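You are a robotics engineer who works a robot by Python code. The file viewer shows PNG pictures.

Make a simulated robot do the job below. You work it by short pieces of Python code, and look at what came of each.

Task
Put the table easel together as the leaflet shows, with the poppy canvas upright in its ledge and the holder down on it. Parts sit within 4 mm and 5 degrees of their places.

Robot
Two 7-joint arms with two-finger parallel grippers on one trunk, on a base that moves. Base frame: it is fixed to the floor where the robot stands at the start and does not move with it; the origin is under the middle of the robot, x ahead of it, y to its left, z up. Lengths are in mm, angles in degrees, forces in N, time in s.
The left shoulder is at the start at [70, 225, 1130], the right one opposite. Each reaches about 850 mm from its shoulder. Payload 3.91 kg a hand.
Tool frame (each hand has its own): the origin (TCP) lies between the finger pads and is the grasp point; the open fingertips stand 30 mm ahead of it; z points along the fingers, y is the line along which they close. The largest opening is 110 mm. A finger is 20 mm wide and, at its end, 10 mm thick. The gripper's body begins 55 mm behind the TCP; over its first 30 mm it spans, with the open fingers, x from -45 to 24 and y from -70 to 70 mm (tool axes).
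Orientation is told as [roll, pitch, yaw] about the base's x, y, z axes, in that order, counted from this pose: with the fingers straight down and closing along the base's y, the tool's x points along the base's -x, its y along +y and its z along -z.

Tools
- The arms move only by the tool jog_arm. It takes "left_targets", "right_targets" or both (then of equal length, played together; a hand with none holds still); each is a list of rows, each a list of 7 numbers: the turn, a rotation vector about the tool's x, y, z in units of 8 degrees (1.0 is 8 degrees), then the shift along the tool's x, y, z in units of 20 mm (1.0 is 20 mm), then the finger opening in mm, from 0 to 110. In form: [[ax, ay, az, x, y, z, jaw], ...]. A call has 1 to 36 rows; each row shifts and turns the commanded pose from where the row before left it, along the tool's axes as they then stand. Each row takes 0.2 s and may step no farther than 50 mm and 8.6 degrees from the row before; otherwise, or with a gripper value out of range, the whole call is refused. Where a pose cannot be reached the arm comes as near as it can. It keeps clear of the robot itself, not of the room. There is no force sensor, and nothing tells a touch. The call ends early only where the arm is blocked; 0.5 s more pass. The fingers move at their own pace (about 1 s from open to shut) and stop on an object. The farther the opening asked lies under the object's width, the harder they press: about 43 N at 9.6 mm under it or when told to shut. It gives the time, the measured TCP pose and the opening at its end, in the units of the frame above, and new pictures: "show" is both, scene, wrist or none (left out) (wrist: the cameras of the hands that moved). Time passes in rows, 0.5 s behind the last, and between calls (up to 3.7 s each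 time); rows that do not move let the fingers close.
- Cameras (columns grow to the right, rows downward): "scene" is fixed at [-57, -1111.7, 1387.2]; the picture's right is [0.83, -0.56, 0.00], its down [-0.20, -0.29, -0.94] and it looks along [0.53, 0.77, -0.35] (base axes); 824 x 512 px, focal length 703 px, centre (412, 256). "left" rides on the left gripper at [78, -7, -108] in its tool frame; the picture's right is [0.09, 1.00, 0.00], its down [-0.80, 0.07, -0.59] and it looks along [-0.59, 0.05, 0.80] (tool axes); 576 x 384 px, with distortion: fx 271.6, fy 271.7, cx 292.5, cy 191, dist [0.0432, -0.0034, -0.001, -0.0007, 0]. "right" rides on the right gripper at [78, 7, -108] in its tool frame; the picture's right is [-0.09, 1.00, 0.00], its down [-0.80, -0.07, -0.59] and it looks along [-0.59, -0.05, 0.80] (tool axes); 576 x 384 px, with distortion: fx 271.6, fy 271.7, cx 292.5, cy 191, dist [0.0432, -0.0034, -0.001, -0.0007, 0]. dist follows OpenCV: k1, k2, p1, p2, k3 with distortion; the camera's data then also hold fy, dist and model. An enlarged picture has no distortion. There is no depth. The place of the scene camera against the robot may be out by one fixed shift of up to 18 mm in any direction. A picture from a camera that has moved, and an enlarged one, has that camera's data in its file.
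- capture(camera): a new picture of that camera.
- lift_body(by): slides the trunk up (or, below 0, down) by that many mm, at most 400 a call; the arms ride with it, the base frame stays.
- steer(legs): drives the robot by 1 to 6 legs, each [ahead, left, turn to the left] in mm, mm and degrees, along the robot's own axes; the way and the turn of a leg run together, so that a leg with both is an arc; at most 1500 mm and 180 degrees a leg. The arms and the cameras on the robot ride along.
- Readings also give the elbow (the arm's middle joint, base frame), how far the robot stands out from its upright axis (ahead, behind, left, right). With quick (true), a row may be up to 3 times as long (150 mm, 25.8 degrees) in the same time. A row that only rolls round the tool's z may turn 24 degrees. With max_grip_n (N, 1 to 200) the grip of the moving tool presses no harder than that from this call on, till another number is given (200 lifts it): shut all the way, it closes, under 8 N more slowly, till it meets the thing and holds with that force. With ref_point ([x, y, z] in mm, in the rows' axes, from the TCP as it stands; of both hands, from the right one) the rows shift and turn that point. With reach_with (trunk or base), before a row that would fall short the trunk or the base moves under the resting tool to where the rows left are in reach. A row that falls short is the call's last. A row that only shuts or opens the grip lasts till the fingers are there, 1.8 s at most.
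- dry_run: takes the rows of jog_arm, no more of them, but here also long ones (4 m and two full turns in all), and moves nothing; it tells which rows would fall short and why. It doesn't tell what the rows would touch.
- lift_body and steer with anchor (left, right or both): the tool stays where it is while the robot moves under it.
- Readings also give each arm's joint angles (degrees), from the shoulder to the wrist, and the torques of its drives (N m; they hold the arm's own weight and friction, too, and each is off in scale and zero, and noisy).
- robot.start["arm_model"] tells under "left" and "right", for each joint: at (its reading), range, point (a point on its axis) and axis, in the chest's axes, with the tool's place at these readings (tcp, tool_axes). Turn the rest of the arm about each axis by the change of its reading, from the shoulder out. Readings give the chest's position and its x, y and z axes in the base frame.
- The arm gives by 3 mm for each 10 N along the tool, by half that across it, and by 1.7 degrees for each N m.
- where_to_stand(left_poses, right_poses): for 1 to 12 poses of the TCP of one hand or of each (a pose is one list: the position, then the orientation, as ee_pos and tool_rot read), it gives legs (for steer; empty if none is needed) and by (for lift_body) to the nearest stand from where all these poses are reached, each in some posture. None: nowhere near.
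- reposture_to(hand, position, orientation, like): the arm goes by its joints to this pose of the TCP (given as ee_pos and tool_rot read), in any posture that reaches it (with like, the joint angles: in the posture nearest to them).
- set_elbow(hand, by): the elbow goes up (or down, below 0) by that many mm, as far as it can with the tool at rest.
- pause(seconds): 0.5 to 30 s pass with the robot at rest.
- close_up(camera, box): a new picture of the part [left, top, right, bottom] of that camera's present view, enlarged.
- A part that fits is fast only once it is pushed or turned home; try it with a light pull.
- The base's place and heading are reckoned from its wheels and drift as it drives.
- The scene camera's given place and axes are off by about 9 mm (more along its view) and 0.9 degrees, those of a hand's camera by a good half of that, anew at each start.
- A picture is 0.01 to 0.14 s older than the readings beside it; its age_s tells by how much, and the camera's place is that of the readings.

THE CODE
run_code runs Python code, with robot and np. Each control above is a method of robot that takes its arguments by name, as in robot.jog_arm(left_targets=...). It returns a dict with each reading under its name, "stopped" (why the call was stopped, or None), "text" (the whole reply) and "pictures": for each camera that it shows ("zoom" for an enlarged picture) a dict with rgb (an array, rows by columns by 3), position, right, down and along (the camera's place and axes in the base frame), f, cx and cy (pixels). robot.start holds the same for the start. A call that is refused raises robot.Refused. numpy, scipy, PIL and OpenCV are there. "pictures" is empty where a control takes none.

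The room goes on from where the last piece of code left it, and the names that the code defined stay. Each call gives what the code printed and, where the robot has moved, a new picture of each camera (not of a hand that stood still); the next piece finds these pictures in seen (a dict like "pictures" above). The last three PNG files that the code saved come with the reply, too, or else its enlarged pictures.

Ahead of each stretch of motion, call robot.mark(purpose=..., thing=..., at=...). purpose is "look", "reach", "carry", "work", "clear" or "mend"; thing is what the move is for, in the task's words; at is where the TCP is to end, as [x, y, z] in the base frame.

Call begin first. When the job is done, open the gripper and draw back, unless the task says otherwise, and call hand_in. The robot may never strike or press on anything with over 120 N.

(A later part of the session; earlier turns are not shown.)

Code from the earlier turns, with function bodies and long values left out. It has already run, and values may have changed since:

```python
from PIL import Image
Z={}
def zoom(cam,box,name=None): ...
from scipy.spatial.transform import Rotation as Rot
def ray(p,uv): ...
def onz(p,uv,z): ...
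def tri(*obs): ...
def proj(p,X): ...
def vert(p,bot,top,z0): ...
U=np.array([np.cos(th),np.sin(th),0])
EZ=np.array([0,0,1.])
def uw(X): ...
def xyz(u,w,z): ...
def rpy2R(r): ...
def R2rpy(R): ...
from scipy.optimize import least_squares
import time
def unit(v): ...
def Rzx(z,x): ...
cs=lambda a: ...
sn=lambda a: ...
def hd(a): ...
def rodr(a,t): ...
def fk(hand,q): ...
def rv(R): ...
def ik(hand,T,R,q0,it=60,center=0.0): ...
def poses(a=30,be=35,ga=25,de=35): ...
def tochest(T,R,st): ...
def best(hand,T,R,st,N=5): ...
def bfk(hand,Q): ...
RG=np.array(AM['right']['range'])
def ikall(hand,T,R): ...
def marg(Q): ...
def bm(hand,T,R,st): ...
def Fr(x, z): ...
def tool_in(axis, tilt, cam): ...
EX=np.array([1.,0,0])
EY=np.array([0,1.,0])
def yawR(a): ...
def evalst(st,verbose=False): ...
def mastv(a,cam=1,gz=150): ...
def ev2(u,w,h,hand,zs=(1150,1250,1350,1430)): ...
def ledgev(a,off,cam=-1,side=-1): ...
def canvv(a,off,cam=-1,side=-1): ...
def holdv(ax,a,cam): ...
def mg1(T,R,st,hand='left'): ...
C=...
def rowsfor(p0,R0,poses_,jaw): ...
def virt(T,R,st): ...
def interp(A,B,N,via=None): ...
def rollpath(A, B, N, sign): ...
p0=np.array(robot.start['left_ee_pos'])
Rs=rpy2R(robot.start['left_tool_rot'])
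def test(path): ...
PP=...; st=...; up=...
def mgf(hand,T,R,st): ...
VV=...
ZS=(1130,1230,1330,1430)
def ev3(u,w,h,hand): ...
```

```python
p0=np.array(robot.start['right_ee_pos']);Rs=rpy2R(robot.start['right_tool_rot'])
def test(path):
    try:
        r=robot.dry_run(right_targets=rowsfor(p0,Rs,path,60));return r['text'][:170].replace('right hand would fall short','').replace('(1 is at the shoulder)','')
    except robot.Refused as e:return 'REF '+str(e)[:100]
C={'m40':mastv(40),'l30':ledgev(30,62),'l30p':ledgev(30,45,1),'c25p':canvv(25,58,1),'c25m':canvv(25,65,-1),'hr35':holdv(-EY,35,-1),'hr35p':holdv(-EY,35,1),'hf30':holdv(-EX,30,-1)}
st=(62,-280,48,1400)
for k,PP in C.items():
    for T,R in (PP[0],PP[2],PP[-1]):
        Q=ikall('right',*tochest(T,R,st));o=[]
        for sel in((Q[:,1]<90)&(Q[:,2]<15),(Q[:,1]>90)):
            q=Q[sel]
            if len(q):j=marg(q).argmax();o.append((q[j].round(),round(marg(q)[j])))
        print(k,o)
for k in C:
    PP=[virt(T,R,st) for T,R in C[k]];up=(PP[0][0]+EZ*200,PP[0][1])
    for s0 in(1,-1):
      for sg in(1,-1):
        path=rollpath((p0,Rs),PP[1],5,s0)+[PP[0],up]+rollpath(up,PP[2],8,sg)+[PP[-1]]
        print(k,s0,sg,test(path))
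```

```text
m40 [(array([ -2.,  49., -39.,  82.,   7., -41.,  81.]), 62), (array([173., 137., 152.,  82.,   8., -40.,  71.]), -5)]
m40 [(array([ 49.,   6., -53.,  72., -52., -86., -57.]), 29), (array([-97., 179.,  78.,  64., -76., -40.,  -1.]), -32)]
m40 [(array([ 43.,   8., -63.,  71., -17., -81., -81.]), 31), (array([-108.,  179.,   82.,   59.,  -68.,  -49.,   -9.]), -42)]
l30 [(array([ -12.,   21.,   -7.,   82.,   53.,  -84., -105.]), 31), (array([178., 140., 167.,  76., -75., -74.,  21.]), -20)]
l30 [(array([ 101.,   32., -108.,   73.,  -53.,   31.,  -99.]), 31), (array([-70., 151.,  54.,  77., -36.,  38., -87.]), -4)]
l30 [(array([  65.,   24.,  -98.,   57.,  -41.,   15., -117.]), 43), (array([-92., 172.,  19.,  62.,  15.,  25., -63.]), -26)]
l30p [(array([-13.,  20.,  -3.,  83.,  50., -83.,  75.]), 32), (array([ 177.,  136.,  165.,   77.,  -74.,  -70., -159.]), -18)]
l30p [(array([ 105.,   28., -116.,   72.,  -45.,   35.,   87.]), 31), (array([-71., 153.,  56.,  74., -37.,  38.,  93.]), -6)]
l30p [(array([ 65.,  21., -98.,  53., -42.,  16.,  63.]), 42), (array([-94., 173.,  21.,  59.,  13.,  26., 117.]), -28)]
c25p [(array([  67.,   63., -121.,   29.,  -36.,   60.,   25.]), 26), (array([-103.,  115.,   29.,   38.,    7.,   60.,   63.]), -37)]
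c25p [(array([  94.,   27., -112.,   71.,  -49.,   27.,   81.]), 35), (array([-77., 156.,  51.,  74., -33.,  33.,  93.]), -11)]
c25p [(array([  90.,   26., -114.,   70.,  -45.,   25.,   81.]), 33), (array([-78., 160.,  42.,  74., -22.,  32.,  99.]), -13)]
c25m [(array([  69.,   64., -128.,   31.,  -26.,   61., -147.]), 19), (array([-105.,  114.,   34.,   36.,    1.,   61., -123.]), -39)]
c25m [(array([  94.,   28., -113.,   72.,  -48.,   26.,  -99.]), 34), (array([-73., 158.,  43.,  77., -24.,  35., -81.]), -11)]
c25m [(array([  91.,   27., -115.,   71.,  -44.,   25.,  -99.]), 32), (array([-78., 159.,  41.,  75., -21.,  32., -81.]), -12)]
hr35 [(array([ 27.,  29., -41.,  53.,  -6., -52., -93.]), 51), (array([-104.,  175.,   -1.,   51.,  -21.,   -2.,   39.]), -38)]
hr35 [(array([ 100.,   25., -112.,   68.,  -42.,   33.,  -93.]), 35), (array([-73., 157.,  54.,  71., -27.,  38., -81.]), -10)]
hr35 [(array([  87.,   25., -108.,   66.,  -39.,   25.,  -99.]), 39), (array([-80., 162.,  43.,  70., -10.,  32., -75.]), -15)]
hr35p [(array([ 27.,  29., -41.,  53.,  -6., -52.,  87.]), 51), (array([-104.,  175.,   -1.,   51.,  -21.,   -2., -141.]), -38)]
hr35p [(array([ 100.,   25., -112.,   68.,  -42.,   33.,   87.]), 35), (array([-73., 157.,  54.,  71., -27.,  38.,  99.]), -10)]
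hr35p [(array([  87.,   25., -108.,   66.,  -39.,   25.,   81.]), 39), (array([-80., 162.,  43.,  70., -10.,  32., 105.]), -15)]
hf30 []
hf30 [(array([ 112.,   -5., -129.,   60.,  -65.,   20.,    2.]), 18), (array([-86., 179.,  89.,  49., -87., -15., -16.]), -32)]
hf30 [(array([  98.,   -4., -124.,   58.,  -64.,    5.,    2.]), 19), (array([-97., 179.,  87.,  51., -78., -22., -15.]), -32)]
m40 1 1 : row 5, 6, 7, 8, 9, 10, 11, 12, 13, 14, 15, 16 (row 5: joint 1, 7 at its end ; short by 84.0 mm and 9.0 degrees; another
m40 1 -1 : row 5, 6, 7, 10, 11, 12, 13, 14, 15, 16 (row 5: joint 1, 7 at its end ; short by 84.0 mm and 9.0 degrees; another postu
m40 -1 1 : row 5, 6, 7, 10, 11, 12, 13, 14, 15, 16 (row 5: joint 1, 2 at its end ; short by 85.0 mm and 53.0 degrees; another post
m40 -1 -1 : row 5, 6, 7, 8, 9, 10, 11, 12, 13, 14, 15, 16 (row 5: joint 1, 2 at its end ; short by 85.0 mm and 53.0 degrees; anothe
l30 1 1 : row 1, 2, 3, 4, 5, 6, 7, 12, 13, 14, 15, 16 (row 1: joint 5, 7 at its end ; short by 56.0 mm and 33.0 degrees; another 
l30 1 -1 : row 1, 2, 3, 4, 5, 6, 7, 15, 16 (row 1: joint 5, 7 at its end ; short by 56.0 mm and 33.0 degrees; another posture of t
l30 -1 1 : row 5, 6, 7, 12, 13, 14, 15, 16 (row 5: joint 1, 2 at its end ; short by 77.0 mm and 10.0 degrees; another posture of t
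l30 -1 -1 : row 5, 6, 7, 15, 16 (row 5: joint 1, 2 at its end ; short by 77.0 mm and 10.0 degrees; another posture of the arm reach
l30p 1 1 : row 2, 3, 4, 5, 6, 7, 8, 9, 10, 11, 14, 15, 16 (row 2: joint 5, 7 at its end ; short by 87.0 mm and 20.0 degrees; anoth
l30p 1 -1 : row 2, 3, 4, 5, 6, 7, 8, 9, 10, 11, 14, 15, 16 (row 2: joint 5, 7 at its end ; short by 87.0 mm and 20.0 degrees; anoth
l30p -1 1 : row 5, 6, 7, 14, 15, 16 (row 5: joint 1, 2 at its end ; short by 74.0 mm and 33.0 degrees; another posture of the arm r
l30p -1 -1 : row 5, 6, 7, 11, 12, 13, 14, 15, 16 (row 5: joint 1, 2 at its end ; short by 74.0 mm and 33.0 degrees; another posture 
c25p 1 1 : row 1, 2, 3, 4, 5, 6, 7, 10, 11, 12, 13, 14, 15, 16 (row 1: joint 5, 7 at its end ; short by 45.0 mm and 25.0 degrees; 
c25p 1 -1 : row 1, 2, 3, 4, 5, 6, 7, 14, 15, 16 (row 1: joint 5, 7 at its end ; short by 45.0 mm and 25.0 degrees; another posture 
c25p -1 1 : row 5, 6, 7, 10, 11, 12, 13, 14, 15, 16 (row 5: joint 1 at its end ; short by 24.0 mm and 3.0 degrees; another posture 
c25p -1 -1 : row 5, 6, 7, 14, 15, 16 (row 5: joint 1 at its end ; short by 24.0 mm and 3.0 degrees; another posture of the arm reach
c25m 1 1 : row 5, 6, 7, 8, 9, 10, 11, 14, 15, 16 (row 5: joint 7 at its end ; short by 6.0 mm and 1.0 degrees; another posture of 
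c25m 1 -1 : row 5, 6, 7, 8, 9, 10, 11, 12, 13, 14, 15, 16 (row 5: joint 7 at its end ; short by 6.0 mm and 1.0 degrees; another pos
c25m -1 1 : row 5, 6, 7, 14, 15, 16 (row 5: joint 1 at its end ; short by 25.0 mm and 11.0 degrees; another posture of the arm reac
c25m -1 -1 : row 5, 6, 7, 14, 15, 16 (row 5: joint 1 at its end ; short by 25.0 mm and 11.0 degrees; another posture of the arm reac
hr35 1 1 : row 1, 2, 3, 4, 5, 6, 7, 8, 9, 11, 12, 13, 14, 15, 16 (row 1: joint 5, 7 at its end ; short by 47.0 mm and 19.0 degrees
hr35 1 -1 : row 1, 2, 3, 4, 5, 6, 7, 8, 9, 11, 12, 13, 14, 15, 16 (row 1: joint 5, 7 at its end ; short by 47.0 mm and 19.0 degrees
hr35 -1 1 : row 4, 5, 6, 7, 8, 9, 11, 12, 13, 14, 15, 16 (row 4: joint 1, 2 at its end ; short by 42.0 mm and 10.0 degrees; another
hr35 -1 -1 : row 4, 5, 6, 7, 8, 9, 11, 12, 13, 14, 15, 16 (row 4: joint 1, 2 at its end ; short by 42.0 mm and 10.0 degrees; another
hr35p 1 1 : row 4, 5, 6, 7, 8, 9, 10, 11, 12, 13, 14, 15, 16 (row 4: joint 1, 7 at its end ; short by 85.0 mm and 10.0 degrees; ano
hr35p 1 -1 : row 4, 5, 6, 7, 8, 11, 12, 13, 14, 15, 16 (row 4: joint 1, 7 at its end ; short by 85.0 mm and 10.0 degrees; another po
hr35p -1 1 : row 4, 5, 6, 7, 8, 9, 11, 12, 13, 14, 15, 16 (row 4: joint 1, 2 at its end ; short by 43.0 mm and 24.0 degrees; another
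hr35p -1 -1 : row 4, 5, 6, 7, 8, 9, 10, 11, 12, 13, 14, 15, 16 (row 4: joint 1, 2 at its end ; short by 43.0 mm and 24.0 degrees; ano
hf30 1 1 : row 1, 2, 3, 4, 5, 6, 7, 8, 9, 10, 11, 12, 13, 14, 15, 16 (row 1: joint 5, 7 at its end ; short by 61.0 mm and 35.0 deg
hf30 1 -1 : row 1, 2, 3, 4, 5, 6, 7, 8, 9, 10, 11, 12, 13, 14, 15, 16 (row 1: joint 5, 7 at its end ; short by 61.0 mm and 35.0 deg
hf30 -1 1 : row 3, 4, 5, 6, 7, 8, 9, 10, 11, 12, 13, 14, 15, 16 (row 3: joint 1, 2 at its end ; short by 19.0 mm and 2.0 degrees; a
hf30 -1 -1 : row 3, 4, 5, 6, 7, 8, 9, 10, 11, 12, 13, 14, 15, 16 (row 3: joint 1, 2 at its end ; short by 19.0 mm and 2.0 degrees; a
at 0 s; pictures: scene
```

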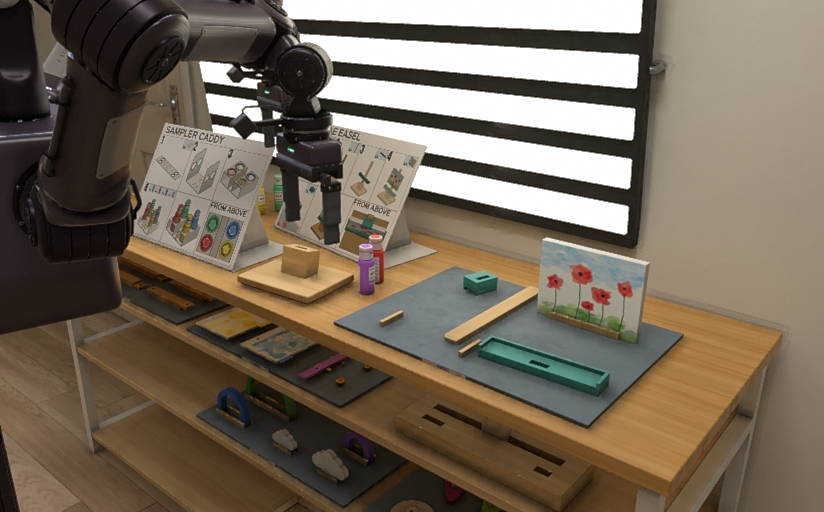

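```python
MI=np.diag([1,-1,1.])
pL=np.array(robot.start['left_ee_pos']);RL=rpy2R(robot.start['left_tool_rot'])
p0=MI@pL;Rs=MI@RL@MI
def test(path):
    try:
        r=robot.dry_run(left_targets=rowsfor(pL,RL,[(MI@T,MI@R@MI) for T,R in path],60));return r['text'][:150].replace('left hand would fall short','').replace('(1 is at the shoulder)','')
    except robot.Refused as e:return 'REF '+str(e)[:100]
for k in C:
    PP=[virt(T,R,st) for T,R in C[k]];up=(PP[0][0]+EZ*200,PP[0][1])
    for s0 in(-1,1):
      for sg in(1,-1):
        path=rollpath((p0,Rs),PP[1],5,s0)+[PP[0],up]+rollpath(up,PP[2],8,sg)+[PP[-1]]
        print(k,s0,sg,test(path))
```

```text
m40 -1 1 : row 5, 6, 7, 8 (row 5: joint 3, 7 at its end ; short by 51.0 mm and 30.0 degrees; another posture of
m40 -1 -1 : row 5, 6, 7, 8, 9, 10, 11, 12, 13, 14, 15, 16 (row 5: joint 3, 7 at its end ; short by 51.0 mm and 3
m40 1 1 : row 15, 16 (row 15: the arm would meet the robot's body; short by 6.0 mm and 2.0 degrees; another posture of the arm reach
m40 1 -1 every row is in reach
l30 -1 1 : row 12, 13, 14, 15, 16 (row 12: joint 5, 7 at its end ; short by 32.0 mm and 12.0 degrees; another p
l30 -1 -1 every row is in reach
l30 1 1 : row 1, 2, 3, 4, 12, 13, 14, 15, 16 (row 1: joint 5, 7 at its end ; short by 60.0 mm and 30.0 degrees
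l30 1 -1 : row 1, 2, 3, 4 (row 1: joint 5, 7 at its end ; short by 60.0 mm and 30.0 degrees; another posture of
l30p -1 1 every row is in reach
l30p -1 -1 : row 11, 12, 13, 14, 15, 16 (row 11: joint 3, 7 at its end ; short by 49.0 mm and 18.0 degrees; anoth
l30p 1 1 : row 2, 3, 4, 5, 6, 7, 8, 9, 10, 11 (row 2: joint 5, 7 at its end ; short by 102.0 mm and 20.0 degree
l30p 1 -1 : row 2, 3, 4, 5, 6, 7, 8, 9, 10, 11 (row 2: joint 5, 7 at its end ; short by 102.0 mm and 20.0 degree
c25p -1 1 : row 11, 12, 13, 14 (row 11: joint 7 at its end ; short by 72.0 mm and 43.0 degrees; another posture 
c25p -1 -1 every row is in reach
c25p 1 1 : row 1, 2, 3, 4, 11, 12, 13, 14 (row 1: joint 5, 7 at its end ; short by 53.0 mm and 26.0 degrees; an
c25p 1 -1 : row 1, 2, 3, 4 (row 1: joint 5, 7 at its end ; short by 53.0 mm and 26.0 degrees; another posture of
c25m -1 1 : row 7, 14, 15, 16 (row 7: joint 3, 7 at its end ; short by 38.0 mm and 0.0 degrees; another posture 
c25m -1 -1 : row 7 (row 7: joint 3, 7 at its end ; short by 38.0 mm and 0.0 degrees; another posture of the arm r
c25m 1 1 : row 5, 6, 7, 8, 9, 10, 11, 14, 15, 16 (row 5: joint 7 at its end ; short by 11.0 mm and 2.0 degrees;
c25m 1 -1 : row 5, 6, 7, 8, 9, 10, 11, 12, 13, 14, 15, 16 (row 5: joint 7 at its end ; short by 11.0 mm and 2.0 
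hr35 -1 1 : row 14, 15, 16 (row 14: joint 5, 7 at its end ; short by 47.0 mm and 34.0 degrees; another posture o
hr35 -1 -1 every row is in reach
hr35 1 1 : row 1, 2, 3, 4, 5, 14, 15, 16 (row 1: joint 5, 7 at its end ; short by 36.0 mm and 15.0 degrees; ano
hr35 1 -1 : row 1, 2, 3, 4, 5 (row 1: joint 5, 7 at its end ; short by 36.0 mm and 15.0 degrees; another posture
hr35p -1 1 every row is in reach
hr35p -1 -1 : row 8, 9, 10, 11, 12, 13, 14, 15, 16 (row 8: joint 3, 7 at its end ; short by 42.0 mm and 14.0 degre
hr35p 1 1 : row 13, 14, 15, 16 (row 13: joint 6, 7 at its end ; short by 4.0 mm and 3.0 degrees; another posture
hr35p 1 -1 every row is in reach
hf30 -1 1 : row 4, 5, 6, 7, 8, 9, 11, 12, 13, 14, 15, 16 (row 4: joint 3, 5 at its end ; short by 36.0 mm and 3.
hf30 -1 -1 : row 4, 5, 6, 7, 8, 9 (row 4: joint 3, 5 at its end ; short by 36.0 mm and 3.0 degrees; another postu
hf30 1 1 : row 1, 2, 3, 4, 5, 6, 7, 8, 9, 11, 12, 13, 14, 15, 16 (row 1: joint 5, 7 at its end ; short by 49.0 
hf30 1 -1 : row 1, 2, 3, 4, 5, 6, 7, 8, 9 (row 1: joint 5, 7 at its end ; short by 49.0 mm and 28.0 degrees; ano
at 0 s; pictures: scene
```

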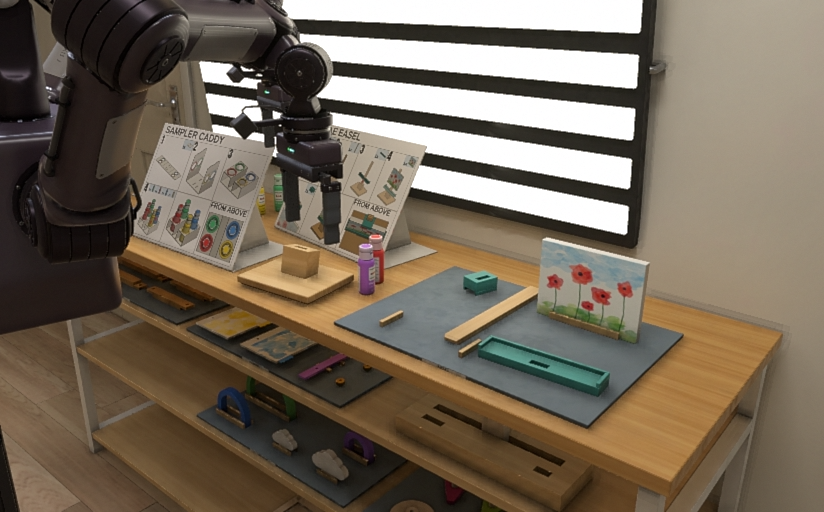

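```python
robot.mark(purpose="reach",thing="mast",at=[755,-190,930])
r=robot.lift_body(by=270);print(r['text'])
r1=r
p=zoom('scene',[270,115,435,275],'leaf2')
p=zoom('scene',[272,170,350,250],'leaf3')
L1=robot.capture(camera='left')['pictures']['left'];R1=robot.capture(camera='right')['pictures']['right']
p=zoom('left',[230,0,350,80],'Lbase1')
```

```text
clock: 3.7
left_ee_pos: [508.4, 162.5, 1388.5]
left_tool_rot: [0.1, 0.1, 0.1]
left_finger_gap: 110.3
left_joint angles: [145.5, 19.4, -129.7, 83.5, -84.1, 52.1, 137.9]
left_joint torques: [16.73, -1.17, 5.52, -6.43, -0.02, 0.12, 0.1]
left_elbow: [243.2, 310.6, 1629.0]
right_ee_pos: [360.5, -260.6, 1368.8]
right_tool_rot: [0.0, 0.0, -0.1]
right_finger_gap: 109.9
right_joint angles: [-3.4, 137.2, 34.1, 122.6, -78.9, 52.6, 144.7]
right_joint torques: [6.12, 4.59, 3.52, -8.66, -0.01, 0.17, -0.09]
right_elbow: [99.8, -419.8, 1623.2]
trunk travel left (down, up): [-895.0, 45.0]
robot x, y, heading: [-2.1, 0.4, -0.2]
stands out: [562.0, 265.0, 389.0, 500.0]
chest position: [4.7, -1.0, 1397.5]
chest axes: [[1.0, 0.0, -0.0035], [0.0, 1.0, 0.0005], [0.0035, -0.0005, 1.0]]
at 4 s; pictures: scene, right, left, leaf2.png, leaf3.png, Lbase1.png
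```

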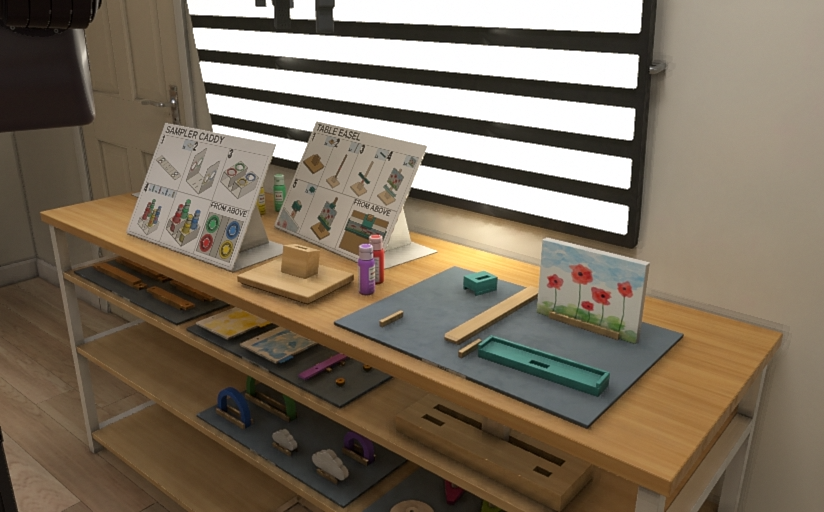

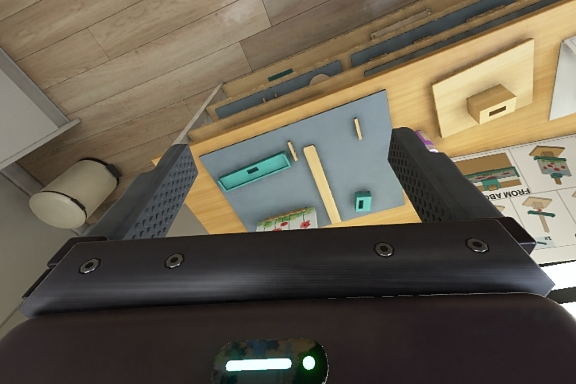

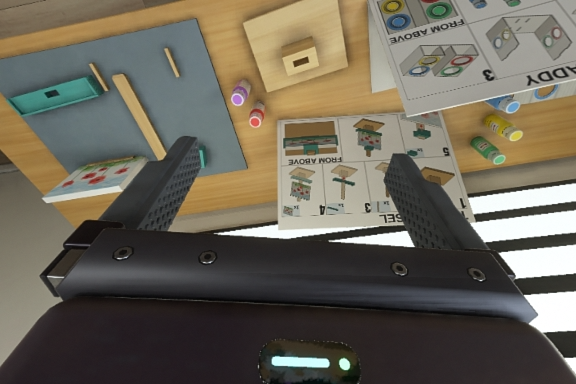

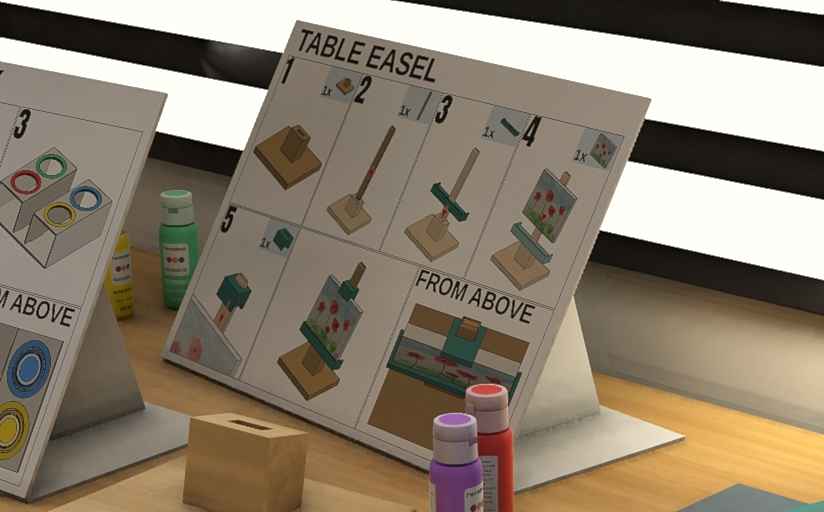

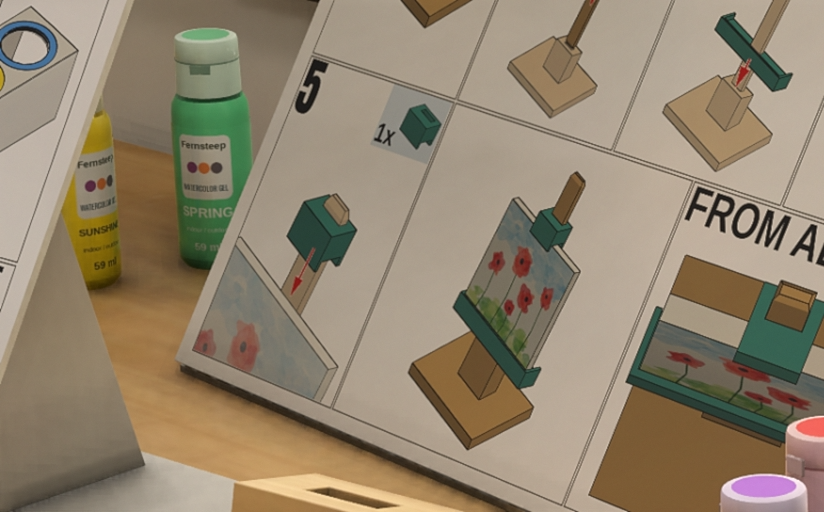

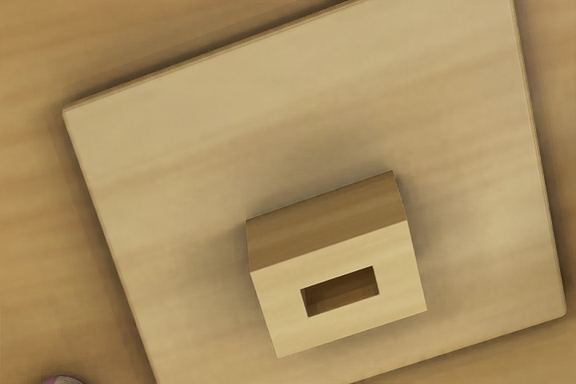

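```python
p=zoom('scene',[300,130,380,200],'leaf4')
p=zoom('right',[290,135,386,231],'Rmast1')
p=zoom('right',[205,135,311,200],'Rledge1')
Z['Rhold1']=robot.close_up(camera='right',box=[310,170,406,234])['pictures']['zoom']
Z['Rbase1']=robot.close_up(camera='right',box=[425,35,545,145])['pictures']['zoom']
Z['Lledge1']=robot.close_up(camera='left',box=[0,55,140,125])['pictures']['zoom']
Z['Lmast1']=robot.close_up(camera='left',box=[70,60,220,170])['pictures']['zoom']
Z['Lcanv1']=robot.close_up(camera='left',box=[35,140,160,215])['pictures']['zoom']
```

```text
at 4 s; pictures: leaf4.png, Rmast1.png, Rledge1.png
```

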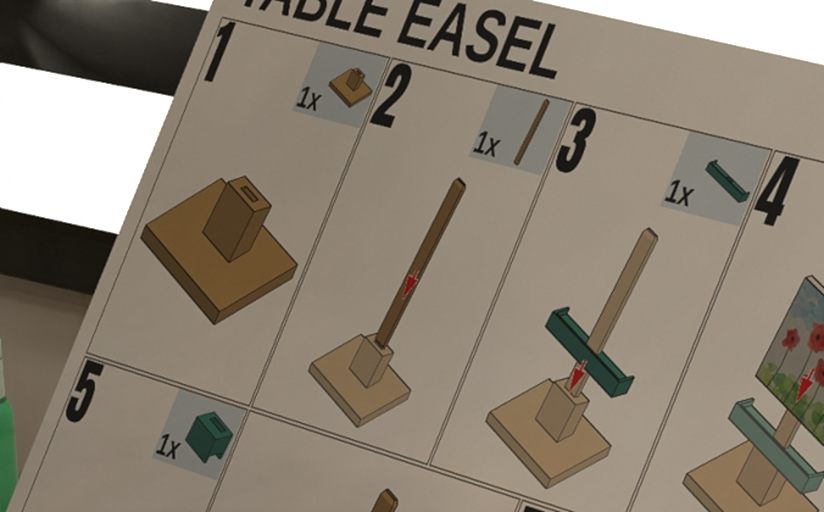

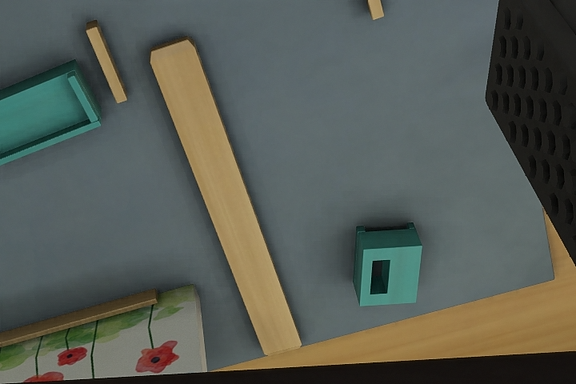

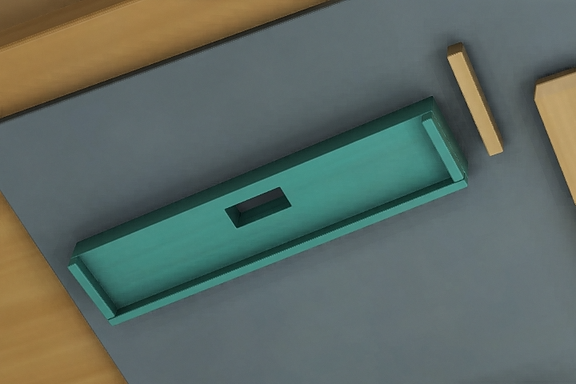

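```python
tgt=xyz(60,-270,0)[:2]-np.array([-2.1,0.4]);tgt=rodr(EZ,np.radians(0.2))[:2,:2]@tgt
tn=np.radians(48.2);V=np.array([[np.sin(tn),-(1-np.cos(tn))],[1-np.cos(tn),np.sin(tn)]])/tn
a=np.linalg.solve(V,tgt);print(tgt,a)
r=robot.steer(legs=[[float(a[0]),float(a[1]),48.2]]);print(r['text'])
```

```text
[ 132.9 -244.1] [  22.3 -285.4]
clock: 6.9
left_ee_pos: [346.0, 247.5, 1388.4]
left_tool_rot: [0.2, 0.1, 48.3]
left_finger_gap: 110.3
left_joint angles: [145.6, 19.3, -129.7, 83.5, -84.2, 52.1, 137.9]
left_joint torques: [17.26, 0.15, 5.77, -5.93, -0.03, -0.03, 0.27]
left_elbow: [59.6, 151.1, 1630.9]
right_ee_pos: [564.2, -142.8, 1371.0]
right_tool_rot: [0.0, 0.2, 48.3]
right_finger_gap: 109.9
right_joint angles: [-3.3, 137.2, 34.1, 122.5, -79.0, 52.7, 144.6]
right_joint torques: [5.88, 3.95, 3.24, -7.71, 0.04, 0.13, 0.04]
right_elbow: [509.9, -442.5, 1625.1]
trunk travel left (down, up): [-892.0, 48.0]
robot x, y, heading: [131.2, -238.0, 48.5]
stands out: [562.0, 265.0, 388.0, 501.0]
chest position: [134.7, -236.1, 1397.6]
chest axes: [[0.6646, 0.7472, -0.0035], [-0.7472, 0.6646, 0.001], [0.0031, 0.002, 1.0]]
at 7 s; pictures: scene, right, left
```

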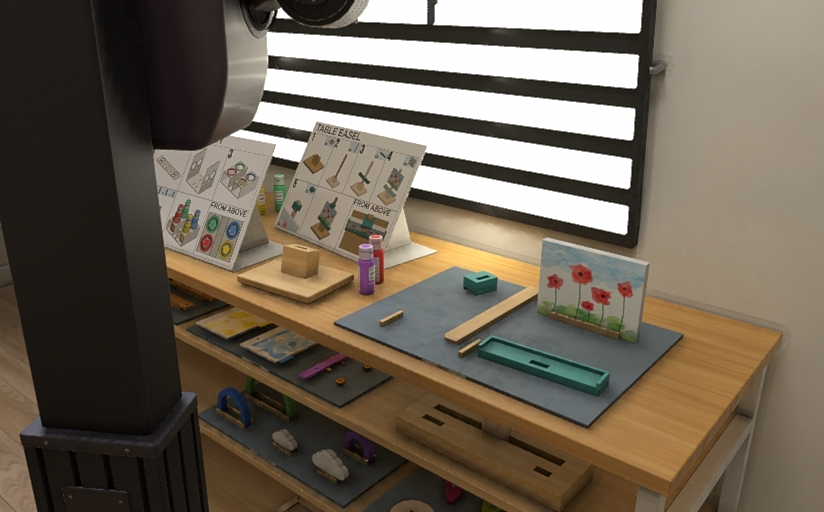

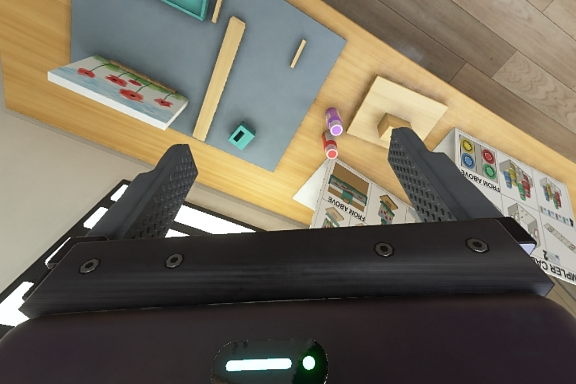

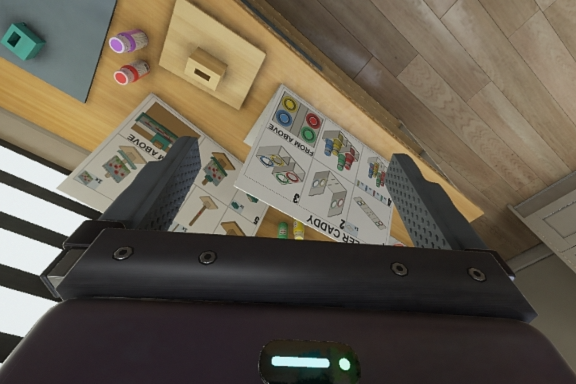

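```python
r2=r;R2=seen['right'];L2=seen['left']
def zq(cam,c,w,name,save=True):
    W_,H_=(824,512) if cam=='scene' else (576,384)
    h=w*H_/W_;x0=min(max(c[0]-w/2,0),W_-w);y0=min(max(c[1]-h/2,0),H_-h)
    p=robot.close_up(camera=cam,box=[float(x0),float(y0),float(x0+w),float(y0+h)])['pictures']['zoom'];Z[name]=p
    if save:Image.fromarray(p['rgb']).save(name+'.png')
    return p
zq('left',(208,62),120,'Lbase2');zq('right',(235,125),96,'Rhold2');zq('right',(235,45),120,'Rmast2')
zq('right',(395,112),120,'Rbase2',False);zq('left',(48,60),110,'Lhold2',False);zq('right',(118,90),160,'Rcanv2',False)
def sheet(names,out,cols=2):
    ims=[Z[n]['rgb'] for n in names];h=max(i.shape[0] for i in ims);w=max(i.shape[1] for i in ims)
    A=np.zeros((h*((len(ims)+cols-1)//cols),w*cols,3),np.uint8)
    for k,i in enumerate(ims):A[k//cols*h:k//cols*h+i.shape[0],k%cols*w:k%cols*w+i.shape[1]]=i
    Image.fromarray(A).save(out+'.png')
for k in['Rhold1','Rbase1','Lledge1','Lmast1','Lcanv1','Rbase2','Lhold2','Rcanv2']:pass
print({k:v for k,v in Z['Lbase2'].items() if k!='rgb'})
```

```text
{'position': array([ 301.2,  185. , 1496.3]), 'right': array([-0.8,  0.6,  0. ]), 'down': array([0.5, 0.6, 0.6]), 'along': array([ 0.4,  0.5, -0.8]), 'f': 1326.2, 'cx': 693.3, 'cy': 810.3, 'age_s': 0.103}
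at 7 s; pictures: Lbase2.png, Rhold2.png, Rmast2.png
```

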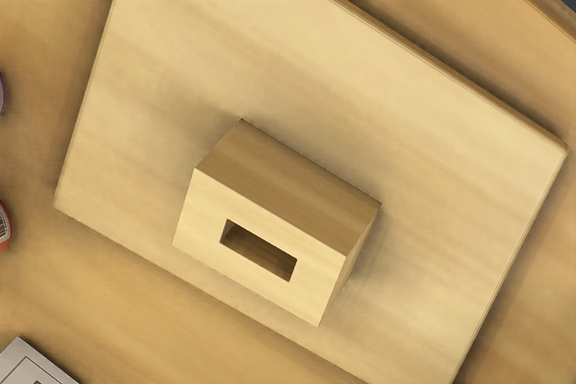

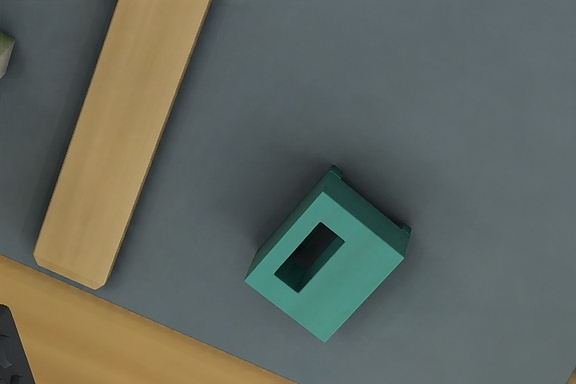

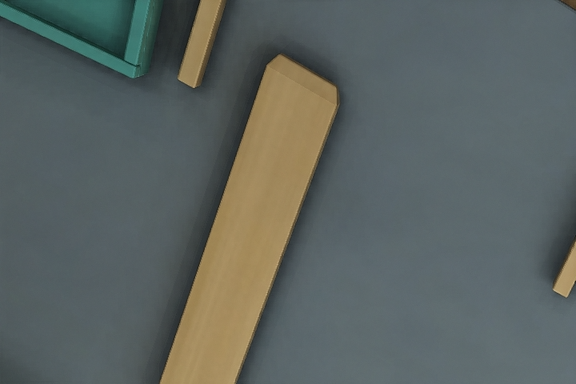

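```python
sheet(['Rcanv2','Lcanv1'],'a1',1);sheet(['Rbase1','Lhold2'],'a2',1);sheet(['Lledge1','Rbase2'],'a3',1)
```

```text
at 7 s; pictures: a1.png, a2.png, a3.png
```

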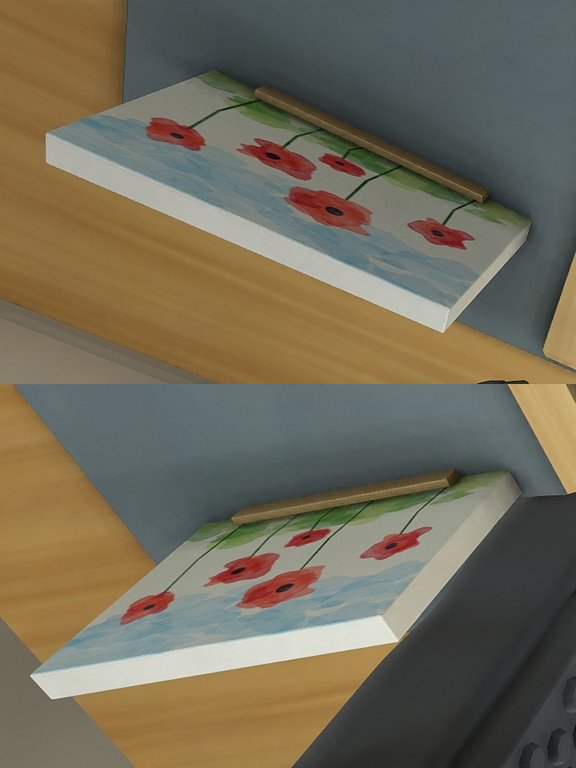

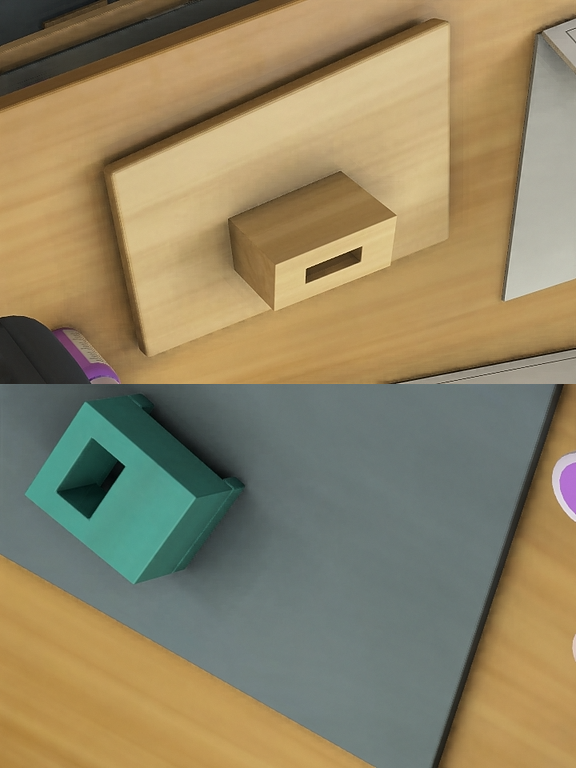

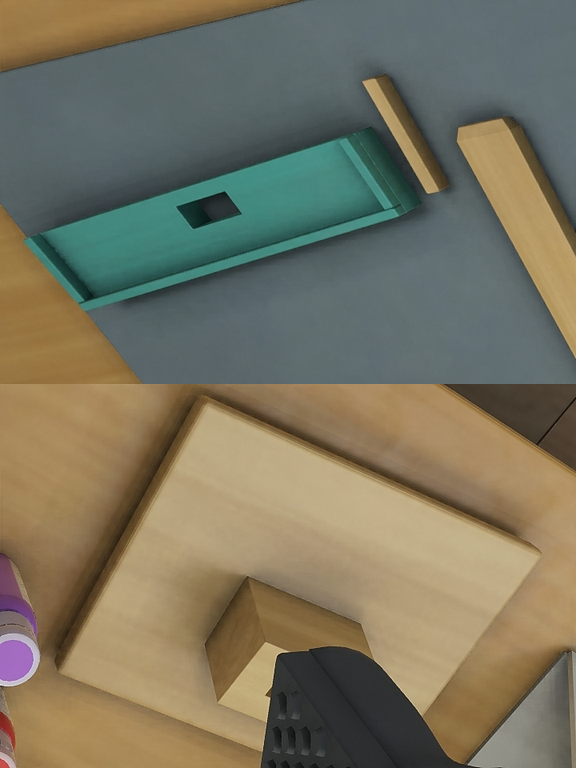

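```python
PV={};PS={}   # values, (prior mean, sigma)
def par(k,v,s):
    if k not in PV:PV[k]=float(v)
    PS[k]=(float(v),s)
def par6(k,st_,sr):
    for i in range(6):par(f'{k}{i}',0,st_ if i<3 else sr)
def g6(P,k):return np.array([P[f'{k}{i}'] for i in range(3)]),np.radians([P[f'{k}{i}'] for i in range(3,6)])
def expm3(w):
    t=np.linalg.norm(w);return rodr(w/t,t) if t>1e-12 else np.eye(3)
par6('S',15,1.5);par6('L',4,0.5);par6('R',4,0.5)
for k,s_ in(('ox',6),('oy',6),('oh',0.8)):par(k,0,s_)
META={}
def reg(name,cam,station,old=False):
    META[name]=(cam,station,old)
    if cam!='S':par6('st'+cam+station+'_',0.5,0.1)
def camof(P,name,pic=None):
    p=Z[name] if pic is None else pic;cam,stn,old=META[name]
    R=np.stack([p['right'],p['down'],p['along']],1);u_,_,v_=np.linalg.svd(R);R=u_@v_;c=np.array(p['position'],float)
    if cam!='S':
        t,w=g6(P,'st'+cam+stn+'_');c=c+R@t;R=R@expm3(w)
    t,w=g6(P,cam);c=c+R@t;R=R@expm3(w)
    if old:
        Y=yawR(P['oh']);c=Y@c+[P['ox'],P['oy'],0];R=Y@R
    q=dict(p);q.update(position=c,right=R[:,0],down=R[:,1],along=R[:,2]);return q
for k,v,s_ in[('zm',809,20),('Ox',548,50),('Oy',182,50),('Oz',883,50),('Oh',21.5,10),('Ot',11,5),('Wb',68,9),('Df',19,9),('Db',19,9),('Ws',32,5),('Ds',13,5),('Hb',58,9),
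 ('Hx',826.8,50),('Hy',-80.5,50),('Hh',-90,10),('HW',55,9),('HF',29,9),('HB',14,9),('HH',30,9),('HhW',33,5),('HhD',14,5),('HL',8,2),
 ('Lx',683.3,50),('Ly',-395.7,50),('Lh',199.2,10),('LW',216,20),('LF',31,9),('LB',11,9),('LH',16,5),('LhW',33,5),('LhD',13,5),('LL',7,3),('LT',5,2),
 ('Cx',879,50),('Cy',-318.5,50),('Ch',15.8,10),('CW',200,20),('CH',150,20),('CT',15,5),('Ct',0,2),
 ('Mx',912,50),('My',-150,50),('Mh',15.5,10),('ML',300,30),('MW',30,5),('MT',12,4),('Mc',6,3),('Mc2',4,3)]:par(k,v,s_)
def easel(P):
    b=hd(P['Oh']);l=hd(P['Oh']+90);m=sn(P['Ot'])*b+cs(P['Ot'])*EZ;n=np.cross(l,m)
    return np.array([P['Ox'],P['Oy'],P['Oz']]),np.stack([n,l,m],1)
def rect(d,pre,f,bk,w,z):
    for k,x,y in(('FL',-f,w/2),('FR',-f,-w/2),('BR',bk,-w/2),('BL',bk,w/2)):d[pre+k]=np.array([x,y,z])
def loc_block(P):
    d={};rect(d,'t',P['Df'],P['Db'],P['Wb'],0);rect(d,'s',P['Ds']/2,P['Ds']/2,P['Ws'],0);rect(d,'b',P['Df'],P['Db'],P['Wb'],-P['Hb'])
    for k in('bBR','bBL'):d[k][2]+=(P['Df']+P['Db'])*np.tan(np.radians(P['Ot']))
    return d
def loc_hold(P):  # origin: hole centre at underside of lips
    d={};rect(d,'t',P['HF'],P['HB'],P['HW'],P['HH']);rect(d,'s',P['HhD']/2,P['HhD']/2,P['HhW'],P['HH']);rect(d,'b',P['HF'],P['HB'],P['HW'],P['HL']);rect(d,'u',P['HhD']/2,P['HhD']/2,P['HhW'],P['HL']);rect(d,'f',P['HF'],P['HB'],P['HW'],0);return d
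def loc_ledge(P):
    d={};rect(d,'t',P['LF'],P['LB'],P['LW'],P['LH']);rect(d,'s',P['LhD']/2,P['LhD']/2,P['LhW'],P['LH']);rect(d,'b',P['LF'],P['LB'],P['LW'],0);rect(d,'u',P['LhD']/2,P['LhD']/2,P['LhW'],0);rect(d,'l',P['LF'],P['LB'],P['LW'],P['LH']+P['LL']);rect(d,'i',P['LF']-P['LT'],P['LB'],P['LW']-2*P['LT'],P['LH']+P['LL']);return d
def loc_canv(P):
    d={};rect(d,'t',P['CT']/2,P['CT']/2,P['CW'],P['CH']);rect(d,'b',P['CT']/2,P['CT']/2,P['CW'],0);return d
def loc_mast(P):
    d={};rect(d,'t',P['MT']/2,P['MT']/2,P['MW'],P['ML']-P['Mc']);rect(d,'b',P['MT']/2,P['MT']/2,P['MW'],P['Mc2']);return d
def pose_mast0(P):
    u=hd(P['Mh']);return np.array([P['Mx'],P['My'],P['zm']+P['MT']/2]),np.stack([-EZ,np.cross(-u,-EZ),-u],1)
PARTS={'B':(easel,loc_block),'H':(lambda P:(np.array([P['Hx'],P['Hy'],P['zm']]),yawR(P['Hh'])),loc_hold),'L':(lambda P:(np.array([P['Lx'],P['Ly'],P['zm']]),yawR(P['Lh'])),loc_ledge),
 'C':(lambda P:(np.array([P['Cx'],P['Cy'],P['zm']]),yawR(P['Ch'])@rodr(EY,np.radians(P['Ct']))),loc_canv),'M':(pose_mast0,loc_mast)}
def world(P):
    Wd={}
    for k,(pf,lf) in PARTS.items():
        T,R=pf(P)
        for n_,x in lf(P).items():Wd[k+'.'+n_]=T+R@x
    return Wd
for n_ in['Sbase','Sholder','Sledge','Scanv','Smast']:reg(n_,'S','')
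reg('Lbase','L','0',True)
for n_ in['Lbase1','Lledge1','Lmast1','Lcanv1']:reg(n_,'L','1',True)
for n_ in['Rmast1','Rledge1','Rhold1','Rbase1']:reg(n_,'R','1',True)
for n_ in['Lbase2','Lhold2']:reg(n_,'L','2')
for n_ in['Rhold2','Rmast2','Rbase2','Rcanv2']:reg(n_,'R','2')
PT={}
def pts(name,part,**k):PT.setdefault(name,{}).update({part+'.'+a:b_ for a,b_ in k.items()})
pts('Sbase','B',tFL=(329,124),tFR=(476,161),tBR=(551,153),tBL=(404,114),bFL=(315,283),bFR=(464,325),bBR=(538,292),sFL=(396,130),sFR=(463,147),sBR=(483,144),sBL=(417,127))
pts('Lbase','B',tFR=(224,252),tFL=(362,211),tBL=(377,282),tBR=(249,317),bFR=(222,199),bFL=(348,158),sFR=(269,266),sFL=(332,248),sBL=(337,269),sBR=(275,288))
pts('Lbase1','B',tFR=(251,272),tFL=(408,220),tBL=(427,310),tBR=(278,358),bFR=(246,220),bFL=(394,170),sFR=(301,289),sFL=(373,266),sBL=(379,293),sBR=(308,317))
pts('Lbase2','B',tFR=(195,168),tFL=(347,256),tBL=(318,326),tBR=(173,245),bFR=(242,119),bFL=(382,204),sFR=(228,218),sFL=(297,259),sBL=(289,282),sBR=(220,242))
pts('Rbase1','B',tFR=(275,264),tFL=(397,215),tBL=(390,265),tBR=(274,310),bFR=(228,218),bFL=(341,171),sFR=(305,268),sFL=(362,246),sBL=(360,261),sBR=(305,283))
pts('Rbase2','B',tFR=(265,257),tBR=(217,318),bFR=(249,192),bFL=(362,240))
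pts('Sholder','H',tFR=(217,197),tBR=(339,257),tBL=(528,206),tFL=(406,147),sFR=(319,216),sBR=(356,236),sBL=(470,205),sFL=(432,186),fBR=(334,379),fBL=(522,324))
pts('Rmast1','H',tBR=(358,248),tFR=(422,246),tFL=(416,303),tBL=(361,305),sBR=(372,261),sFR=(390,260),sFL=(387,294),sBL=(370,294))
pts('Rhold2','H',tBR=(324,191),tFR=(404,257),tFL=(325,343),tBL=(245,279),sBR=(321,221),sFR=(345,241),sFL=(298,293),sBL=(274,273))
pts('Lhold2','H',tBR=(87,17),tFR=(196,113),tFL=(134,200),tBL=(25,110),sBR=(92,54),sFR=(126,82),sFL=(89,135),sBL=(56,107))
pts('Sledge','L',sBR=(328,244),sFR=(345,229),sFL=(439,260),sBL=(422,275),tBR=(67,172),tBL=(691,375),bBR=(66,213),bBL=(686,421),bFL=(741,362),lFL=(746,297),lFR=(132,103))
pts('Rledge1','L',sBR=(281,186),sFR=(291,205),sFL=(236,228),sBL=(224,208),lFR=(467,186),lFL=(111,325))
pts('Lledge1','L',sBR=(225,191),sFR=(241,213),sFL=(193,229),sBL=(176,207),lFR=(402,215),lFL=(85,310))
pts('Rmast2','L',lFR=(135,78))
pts('Scanv','C',tFL=(189,42),tFR=(630,150),tBR=(645,140),tBL=(206,32),bFL=(164,352),bFR=(586,486))
pts('Rcanv2','C',tFL=(449,308),tFR=(46,133),tBR=(46,161),tBL=(443,332),bFL=(531,221),bFR=(210,69))
pts('Lcanv1','C',tFL=(383,230),tFR=(31,291),tBR=(50,315),tBL=(399,257),bFL=(508,85))
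pts('Rmast2','M',tFR=(338,103),tFL=(266,65))
pts('Rhold2','M',bFR=(105,279),bFL=(35,253))
pts('Smast','M',tFR=(172,343),tFL=(246,372),bFR=(628,87))
pts('Lledge1','M',tFL=(458,141),tFR=(509,128))
ED={}  # edge observations: name -> (list of (a,b), s, uv)
def resid(P,names=None,usept=1.0):
    Wd=world(P);out=[];tags=[]
    for nm in META:
        if names is not None and nm not in names:continue
        if nm not in PT and nm not in ED:continue
        c=camof(P,nm)
        if nm in PT and usept:
            ks=list(PT[nm]);e=(proj(c,np.array([Wd[k] for k in ks]))-np.array([PT[nm][k] for k in ks]))*usept
            out.append(e.ravel());tags+=[(nm,k) for k in ks for _ in(0,1)]
        if nm in ED and len(ED[nm]):
            E=ED[nm];A=proj(c,np.array([Wd[e[0]] for e in E]));B=proj(c,np.array([Wd[e[1]] for e in E]));X=np.array([e[2] for e in E])
            d=B-A;d/=np.linalg.norm(d,axis=1)[:,None];out.append(((X-A)[:,0]*d[:,1]-(X-A)[:,1]*d[:,0])/0.5);tags+=[(nm,e[0]+'-'+e[1]) for e in E]
    return np.concatenate(out),tags
def solve(free=None,names=None,usept=1.0,verbose=True):
    ks=[k for k in PS if free is None or free(k)]
    mu=np.array([PS[k][0] for k in ks]);sg=np.array([PS[k][1] for k in ks])
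    def f(x):
        P=dict(PV);P.update(zip(ks,x));r=resid(P,names,usept)[0]
        return np.r_[r/np.sqrt(np.sqrt(1+(r/1.5)**2)),(x-mu)/sg]
    s_=least_squares(f,np.array([PV[k] for k in ks]),method='lm',x_scale=sg,diff_step=None,max_nfev=25*(len(ks)+1))
    PV.update(zip(ks,map(float,s_.x)));r,tags=resid(PV,names,usept)
    global SD;SD=dict(zip(ks,np.sqrt(np.diag(np.linalg.inv(s_.jac.T@s_.jac)))))
    if verbose:
        print('rms',r.std(),'worst',[(tags[i],round(r[i],1)) for i in np.argsort(-np.abs(r))[:8]])
def show(f):print({k:(round(PV[k],2),round(float(SD.get(k,0)),2)) for k in PV if f(k)})
t0=time.time();solve();print(time.time()-t0);show(lambda k:not k.startswith('st'))
```

```text
rms 0.8592232813464619 worst [(('Rmast1', 'H.tBR'), np.float64(5.5)), (('Rcanv2', 'C.bFR'), np.float64(3.6)), (('Sbase', 'B.sBR'), np.float64(3.2)), (('Rmast2', 'M.tFR'), np.float64(-2.8)), (('Rhold2', 'M.bFL'), np.float64(-2.7)), (('Sbase', 'B.bFR'), np.float64(-2.7)), (('Sbase', 'B.bBR'), np.float64(-2.2)), (('Lcanv1', 'C.tFL'), np.float64(2.0))]
12.24083685874939
{'S0': (-2.58, 6.71), 'S1': (4.09, 4.04), 'S2': (-2.62, 6.93), 'S3': (-0.16, 0.06), 'S4': (0.14, 0.28), 'S5': (-0.27, 0.12), 'L0': (-0.98, 3.0), 'L1': (-1.18, 2.91), 'L2': (-3.37, 2.85), 'L3': (0.17, 0.16), 'L4': (-0.27, 0.2), 'L5': (0.03, 0.25), 'R0': (0.88, 2.95), 'R1': (0.35, 2.89), 'R2': (2.16, 2.82), 'R3': (-0.11, 0.16), 'R4': (-0.05, 0.2), 'R5': (-0.19, 0.24), 'ox': (-2.94, 2.3), 'oy': (3.87, 2.75), 'oh': (-0.01, 0.11), 'zm': (803.96, 4.68), 'Ox': (545.08, 3.31), 'Oy': (183.95, 3.22), 'Oz': (872.16, 4.31), 'Oh': (21.62, 0.32), 'Ot': (11.73, 0.23), 'Wb': (69.74, 0.46), 'Df': (19.87, 0.23), 'Db': (19.58, 0.26), 'Ws': (32.49, 0.31), 'Ds': (12.21, 0.28), 'Hb': (58.51, 0.42), 'Hx': (822.32, 4.2), 'Hy': (-88.59, 3.59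), 'Hh': (-90.05, 0.33), 'HW': (55.43, 0.42), 'HF': (29.27, 0.25), 'HB': (13.84, 0.19), 'HH': (29.36, 0.26), 'HhW': (33.06, 0.31), 'HhD': (13.07, 0.21), 'HL': (8.0, 2.0), 'Lx': (682.23, 4.0), 'Ly': (-399.52, 3.8), 'Lh': (199.6, 0.31), 'LW': (215.06, 1.36), 'LF': (29.34, 0.33), 'LB': (13.41, 0.41), 'LH': (15.4, 0.28), 'LhW': (32.94, 0.36), 'LhD': (12.46, 0.33), 'LL': (7.08, 0.33), 'LT': (5.0, 2.0), 'Cx': (876.0, 4.66), 'Cy': (-323.99, 4.08), 'Ch': (15.64, 0.31), 'CW': (200.22, 1.27), 'CH': (149.08, 0.99), 'CT': (15.68, 0.41), 'Ct': (0.48, 0.23), 'Mx': (910.33, 5.49), 'My': (-158.58, 4.03), 'Mh': (15.49, 0.3), 'ML': (297.61, 4.6), 'MW': (30.71, 0.4), 'MT': (11.53, 0.34), 'Mc': (6.02, 2.99), 'Mc2': (4.04, 2.98)}
at 7 s; pictures: none, as the robot has not moved
```

```python
def state(r,hand='right'):return np.array(r[hand+'_ee_pos']),rpy2R(r[hand+'_tool_rot'])
CUR=r2
def chest(r=None):
    r=r or CUR;A=np.array(r['chest axes']);return np.array(r['chest position']),A.T
def sols(T,R,hand='right'):
    c,A=chest();Q=ikall(hand,A.T@(T-c),A.T@R);return Q[(Q[:,1]<90)&(Q[:,2]<15)]
def mast_grasp(gz=140,a=40,clear=1.0):
    T,R=pose_mast0(PV);z=cs(a)*EX-sn(a)*EZ;Rt=Rzx(z,EZ)
    g=np.array([PV['MT']/2-clear-(30*cs(a)+10*sn(a)),0,0]);g[2]=gz+ (-g[0])*np.tan(np.radians(a))-8
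    return T+R@g,R@Rt,g,Rt
Tg,Rg,g_,Rt_=mast_grasp();print(Tg,uw(Tg),g_,R2rpy(Rg))
Rv=Rzx(-cs(15)*EZ+sn(15)*U,-U)
Tv=xyz(600,-392,1040)
Q=sols(Tv,Rv);j=marg(Q).argmax();print(Q[j],marg(Q)[j])
for q in Q[np.argsort(Q[:,2])][::6]:print(q.round())
q0=np.array(CUR['right_joint angles']);c,A=chest()
for s_ in np.linspace(0,1,9):
    t,r_,pp,_=fk('right',q0+(Q[j]-q0)*s_);print(uw(c+A@t),uw(c+A@pp[3]),uw(c+A@pp[5]))
```

```text
[ 763.2 -199.4  834.4] [ 682.2 -396.1  834.4] [-24.6   0.  152.7] [  0.  -40.   15.5]
[ 36.8  86.4 -56.  118.9 -66.8 -25.  150.4] 17.165627104810838
[ 144.   66. -178.  121.  -45.  -15.  161.]
[-158. -176. -150.  107.  140.  -66. -141.]
[ 177. -170. -142.  122.  -28.  -99.   21.]
[-171. -162. -127.  119.  -63. -104.   39.]
[-150. -156. -106.  115.  -95. -115.   50.]
[ -84. -152.  -62.  120.   57.  -20. -144.]
[ -59. -175.  -35.  122.   27.  -10. -160.]
[ -8.  69.   1. 117. -83. -35. 144.]
[ -6.  52.  10. 114. -98. -45. 140.]
[ 502.9 -289.5 1372.4] [ 375.1 -564.4 1624.1] [ 502.7 -290.  1562.4]
[ 548.9 -323.8 1352.8] [ 374.8 -595.8 1600.2] [ 534.8 -335.9 1541.9]
[ 584.7 -357.9 1323.1] [ 376.2 -622.4 1572. ] [ 559.2 -376.7 1510.4]
[ 610.  -387.  1283.8] [ 379.7 -643.3 1540.4] [ 576.  -408.4 1469.5]
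[ 625.  -407.7 1237.1] [ 385.5 -658.  1506.6] [ 585.4 -428.6 1421.7]
[ 630.3 -417.9 1186. ] [ 393.7 -666.  1472. ] [ 587.6 -435.9 1370.2]
[ 627.1 -417.6 1134.1] [ 404.2 -667.3 1437.8] [ 582.5 -430.9 1318.4]
[ 616.7 -408.1 1084.9] [ 416.8 -662.  1405.5] [ 570.3 -415.4 1269.1]
[ 601.  -392.1 1041.2] [ 431.1 -650.5 1376.1] [ 551.3 -392.3 1224.6]
at 7 s; pictures: none, as the robot has not moved
```

```python
for (u_,z_,a_) in[(600,980,20),(590,980,30),(570,970,40),(620,1000,30),(640,980,25)]:
    Rv=Rzx(-cs(a_)*EZ+sn(a_)*U,-U);Tv=xyz(u_,-394,z_)
    Q=sols(Tv,Rv);j=marg(Q).argmax();print(u_,z_,a_,Q[j],marg(Q)[j])
Q=sols(Tg,Rg);j=marg(Q).argmax();print(Q[j],marg(Q)[j])
```

```text
600 980 20 [ 10.6  82.4 -41.  115.3 -51.7 -35.8 141. ] 28.69777425203857
590 980 30 [-35.4  54.3   9.4 120.9 -39.  -56.1 105. ] 23.077028961899956
570 970 40 [-43.   31.5   3.2 123.9  14.4 -53.4  45. ] 20.083234117140535
620 1000 30 [-27.   48.2  13.8 117.9 -51.9 -57.3 105. ] 26.123905902234256
640 980 25 [ -2.7  76.6 -23.7 110.2 -49.2 -40.  131.1] 33.7648336183527
[ -1.   54.3 -41.4  82.5   4.6 -38.9  87. ] 61.54722951737976
at 7 s; pictures: none, as the robot has not moved
```

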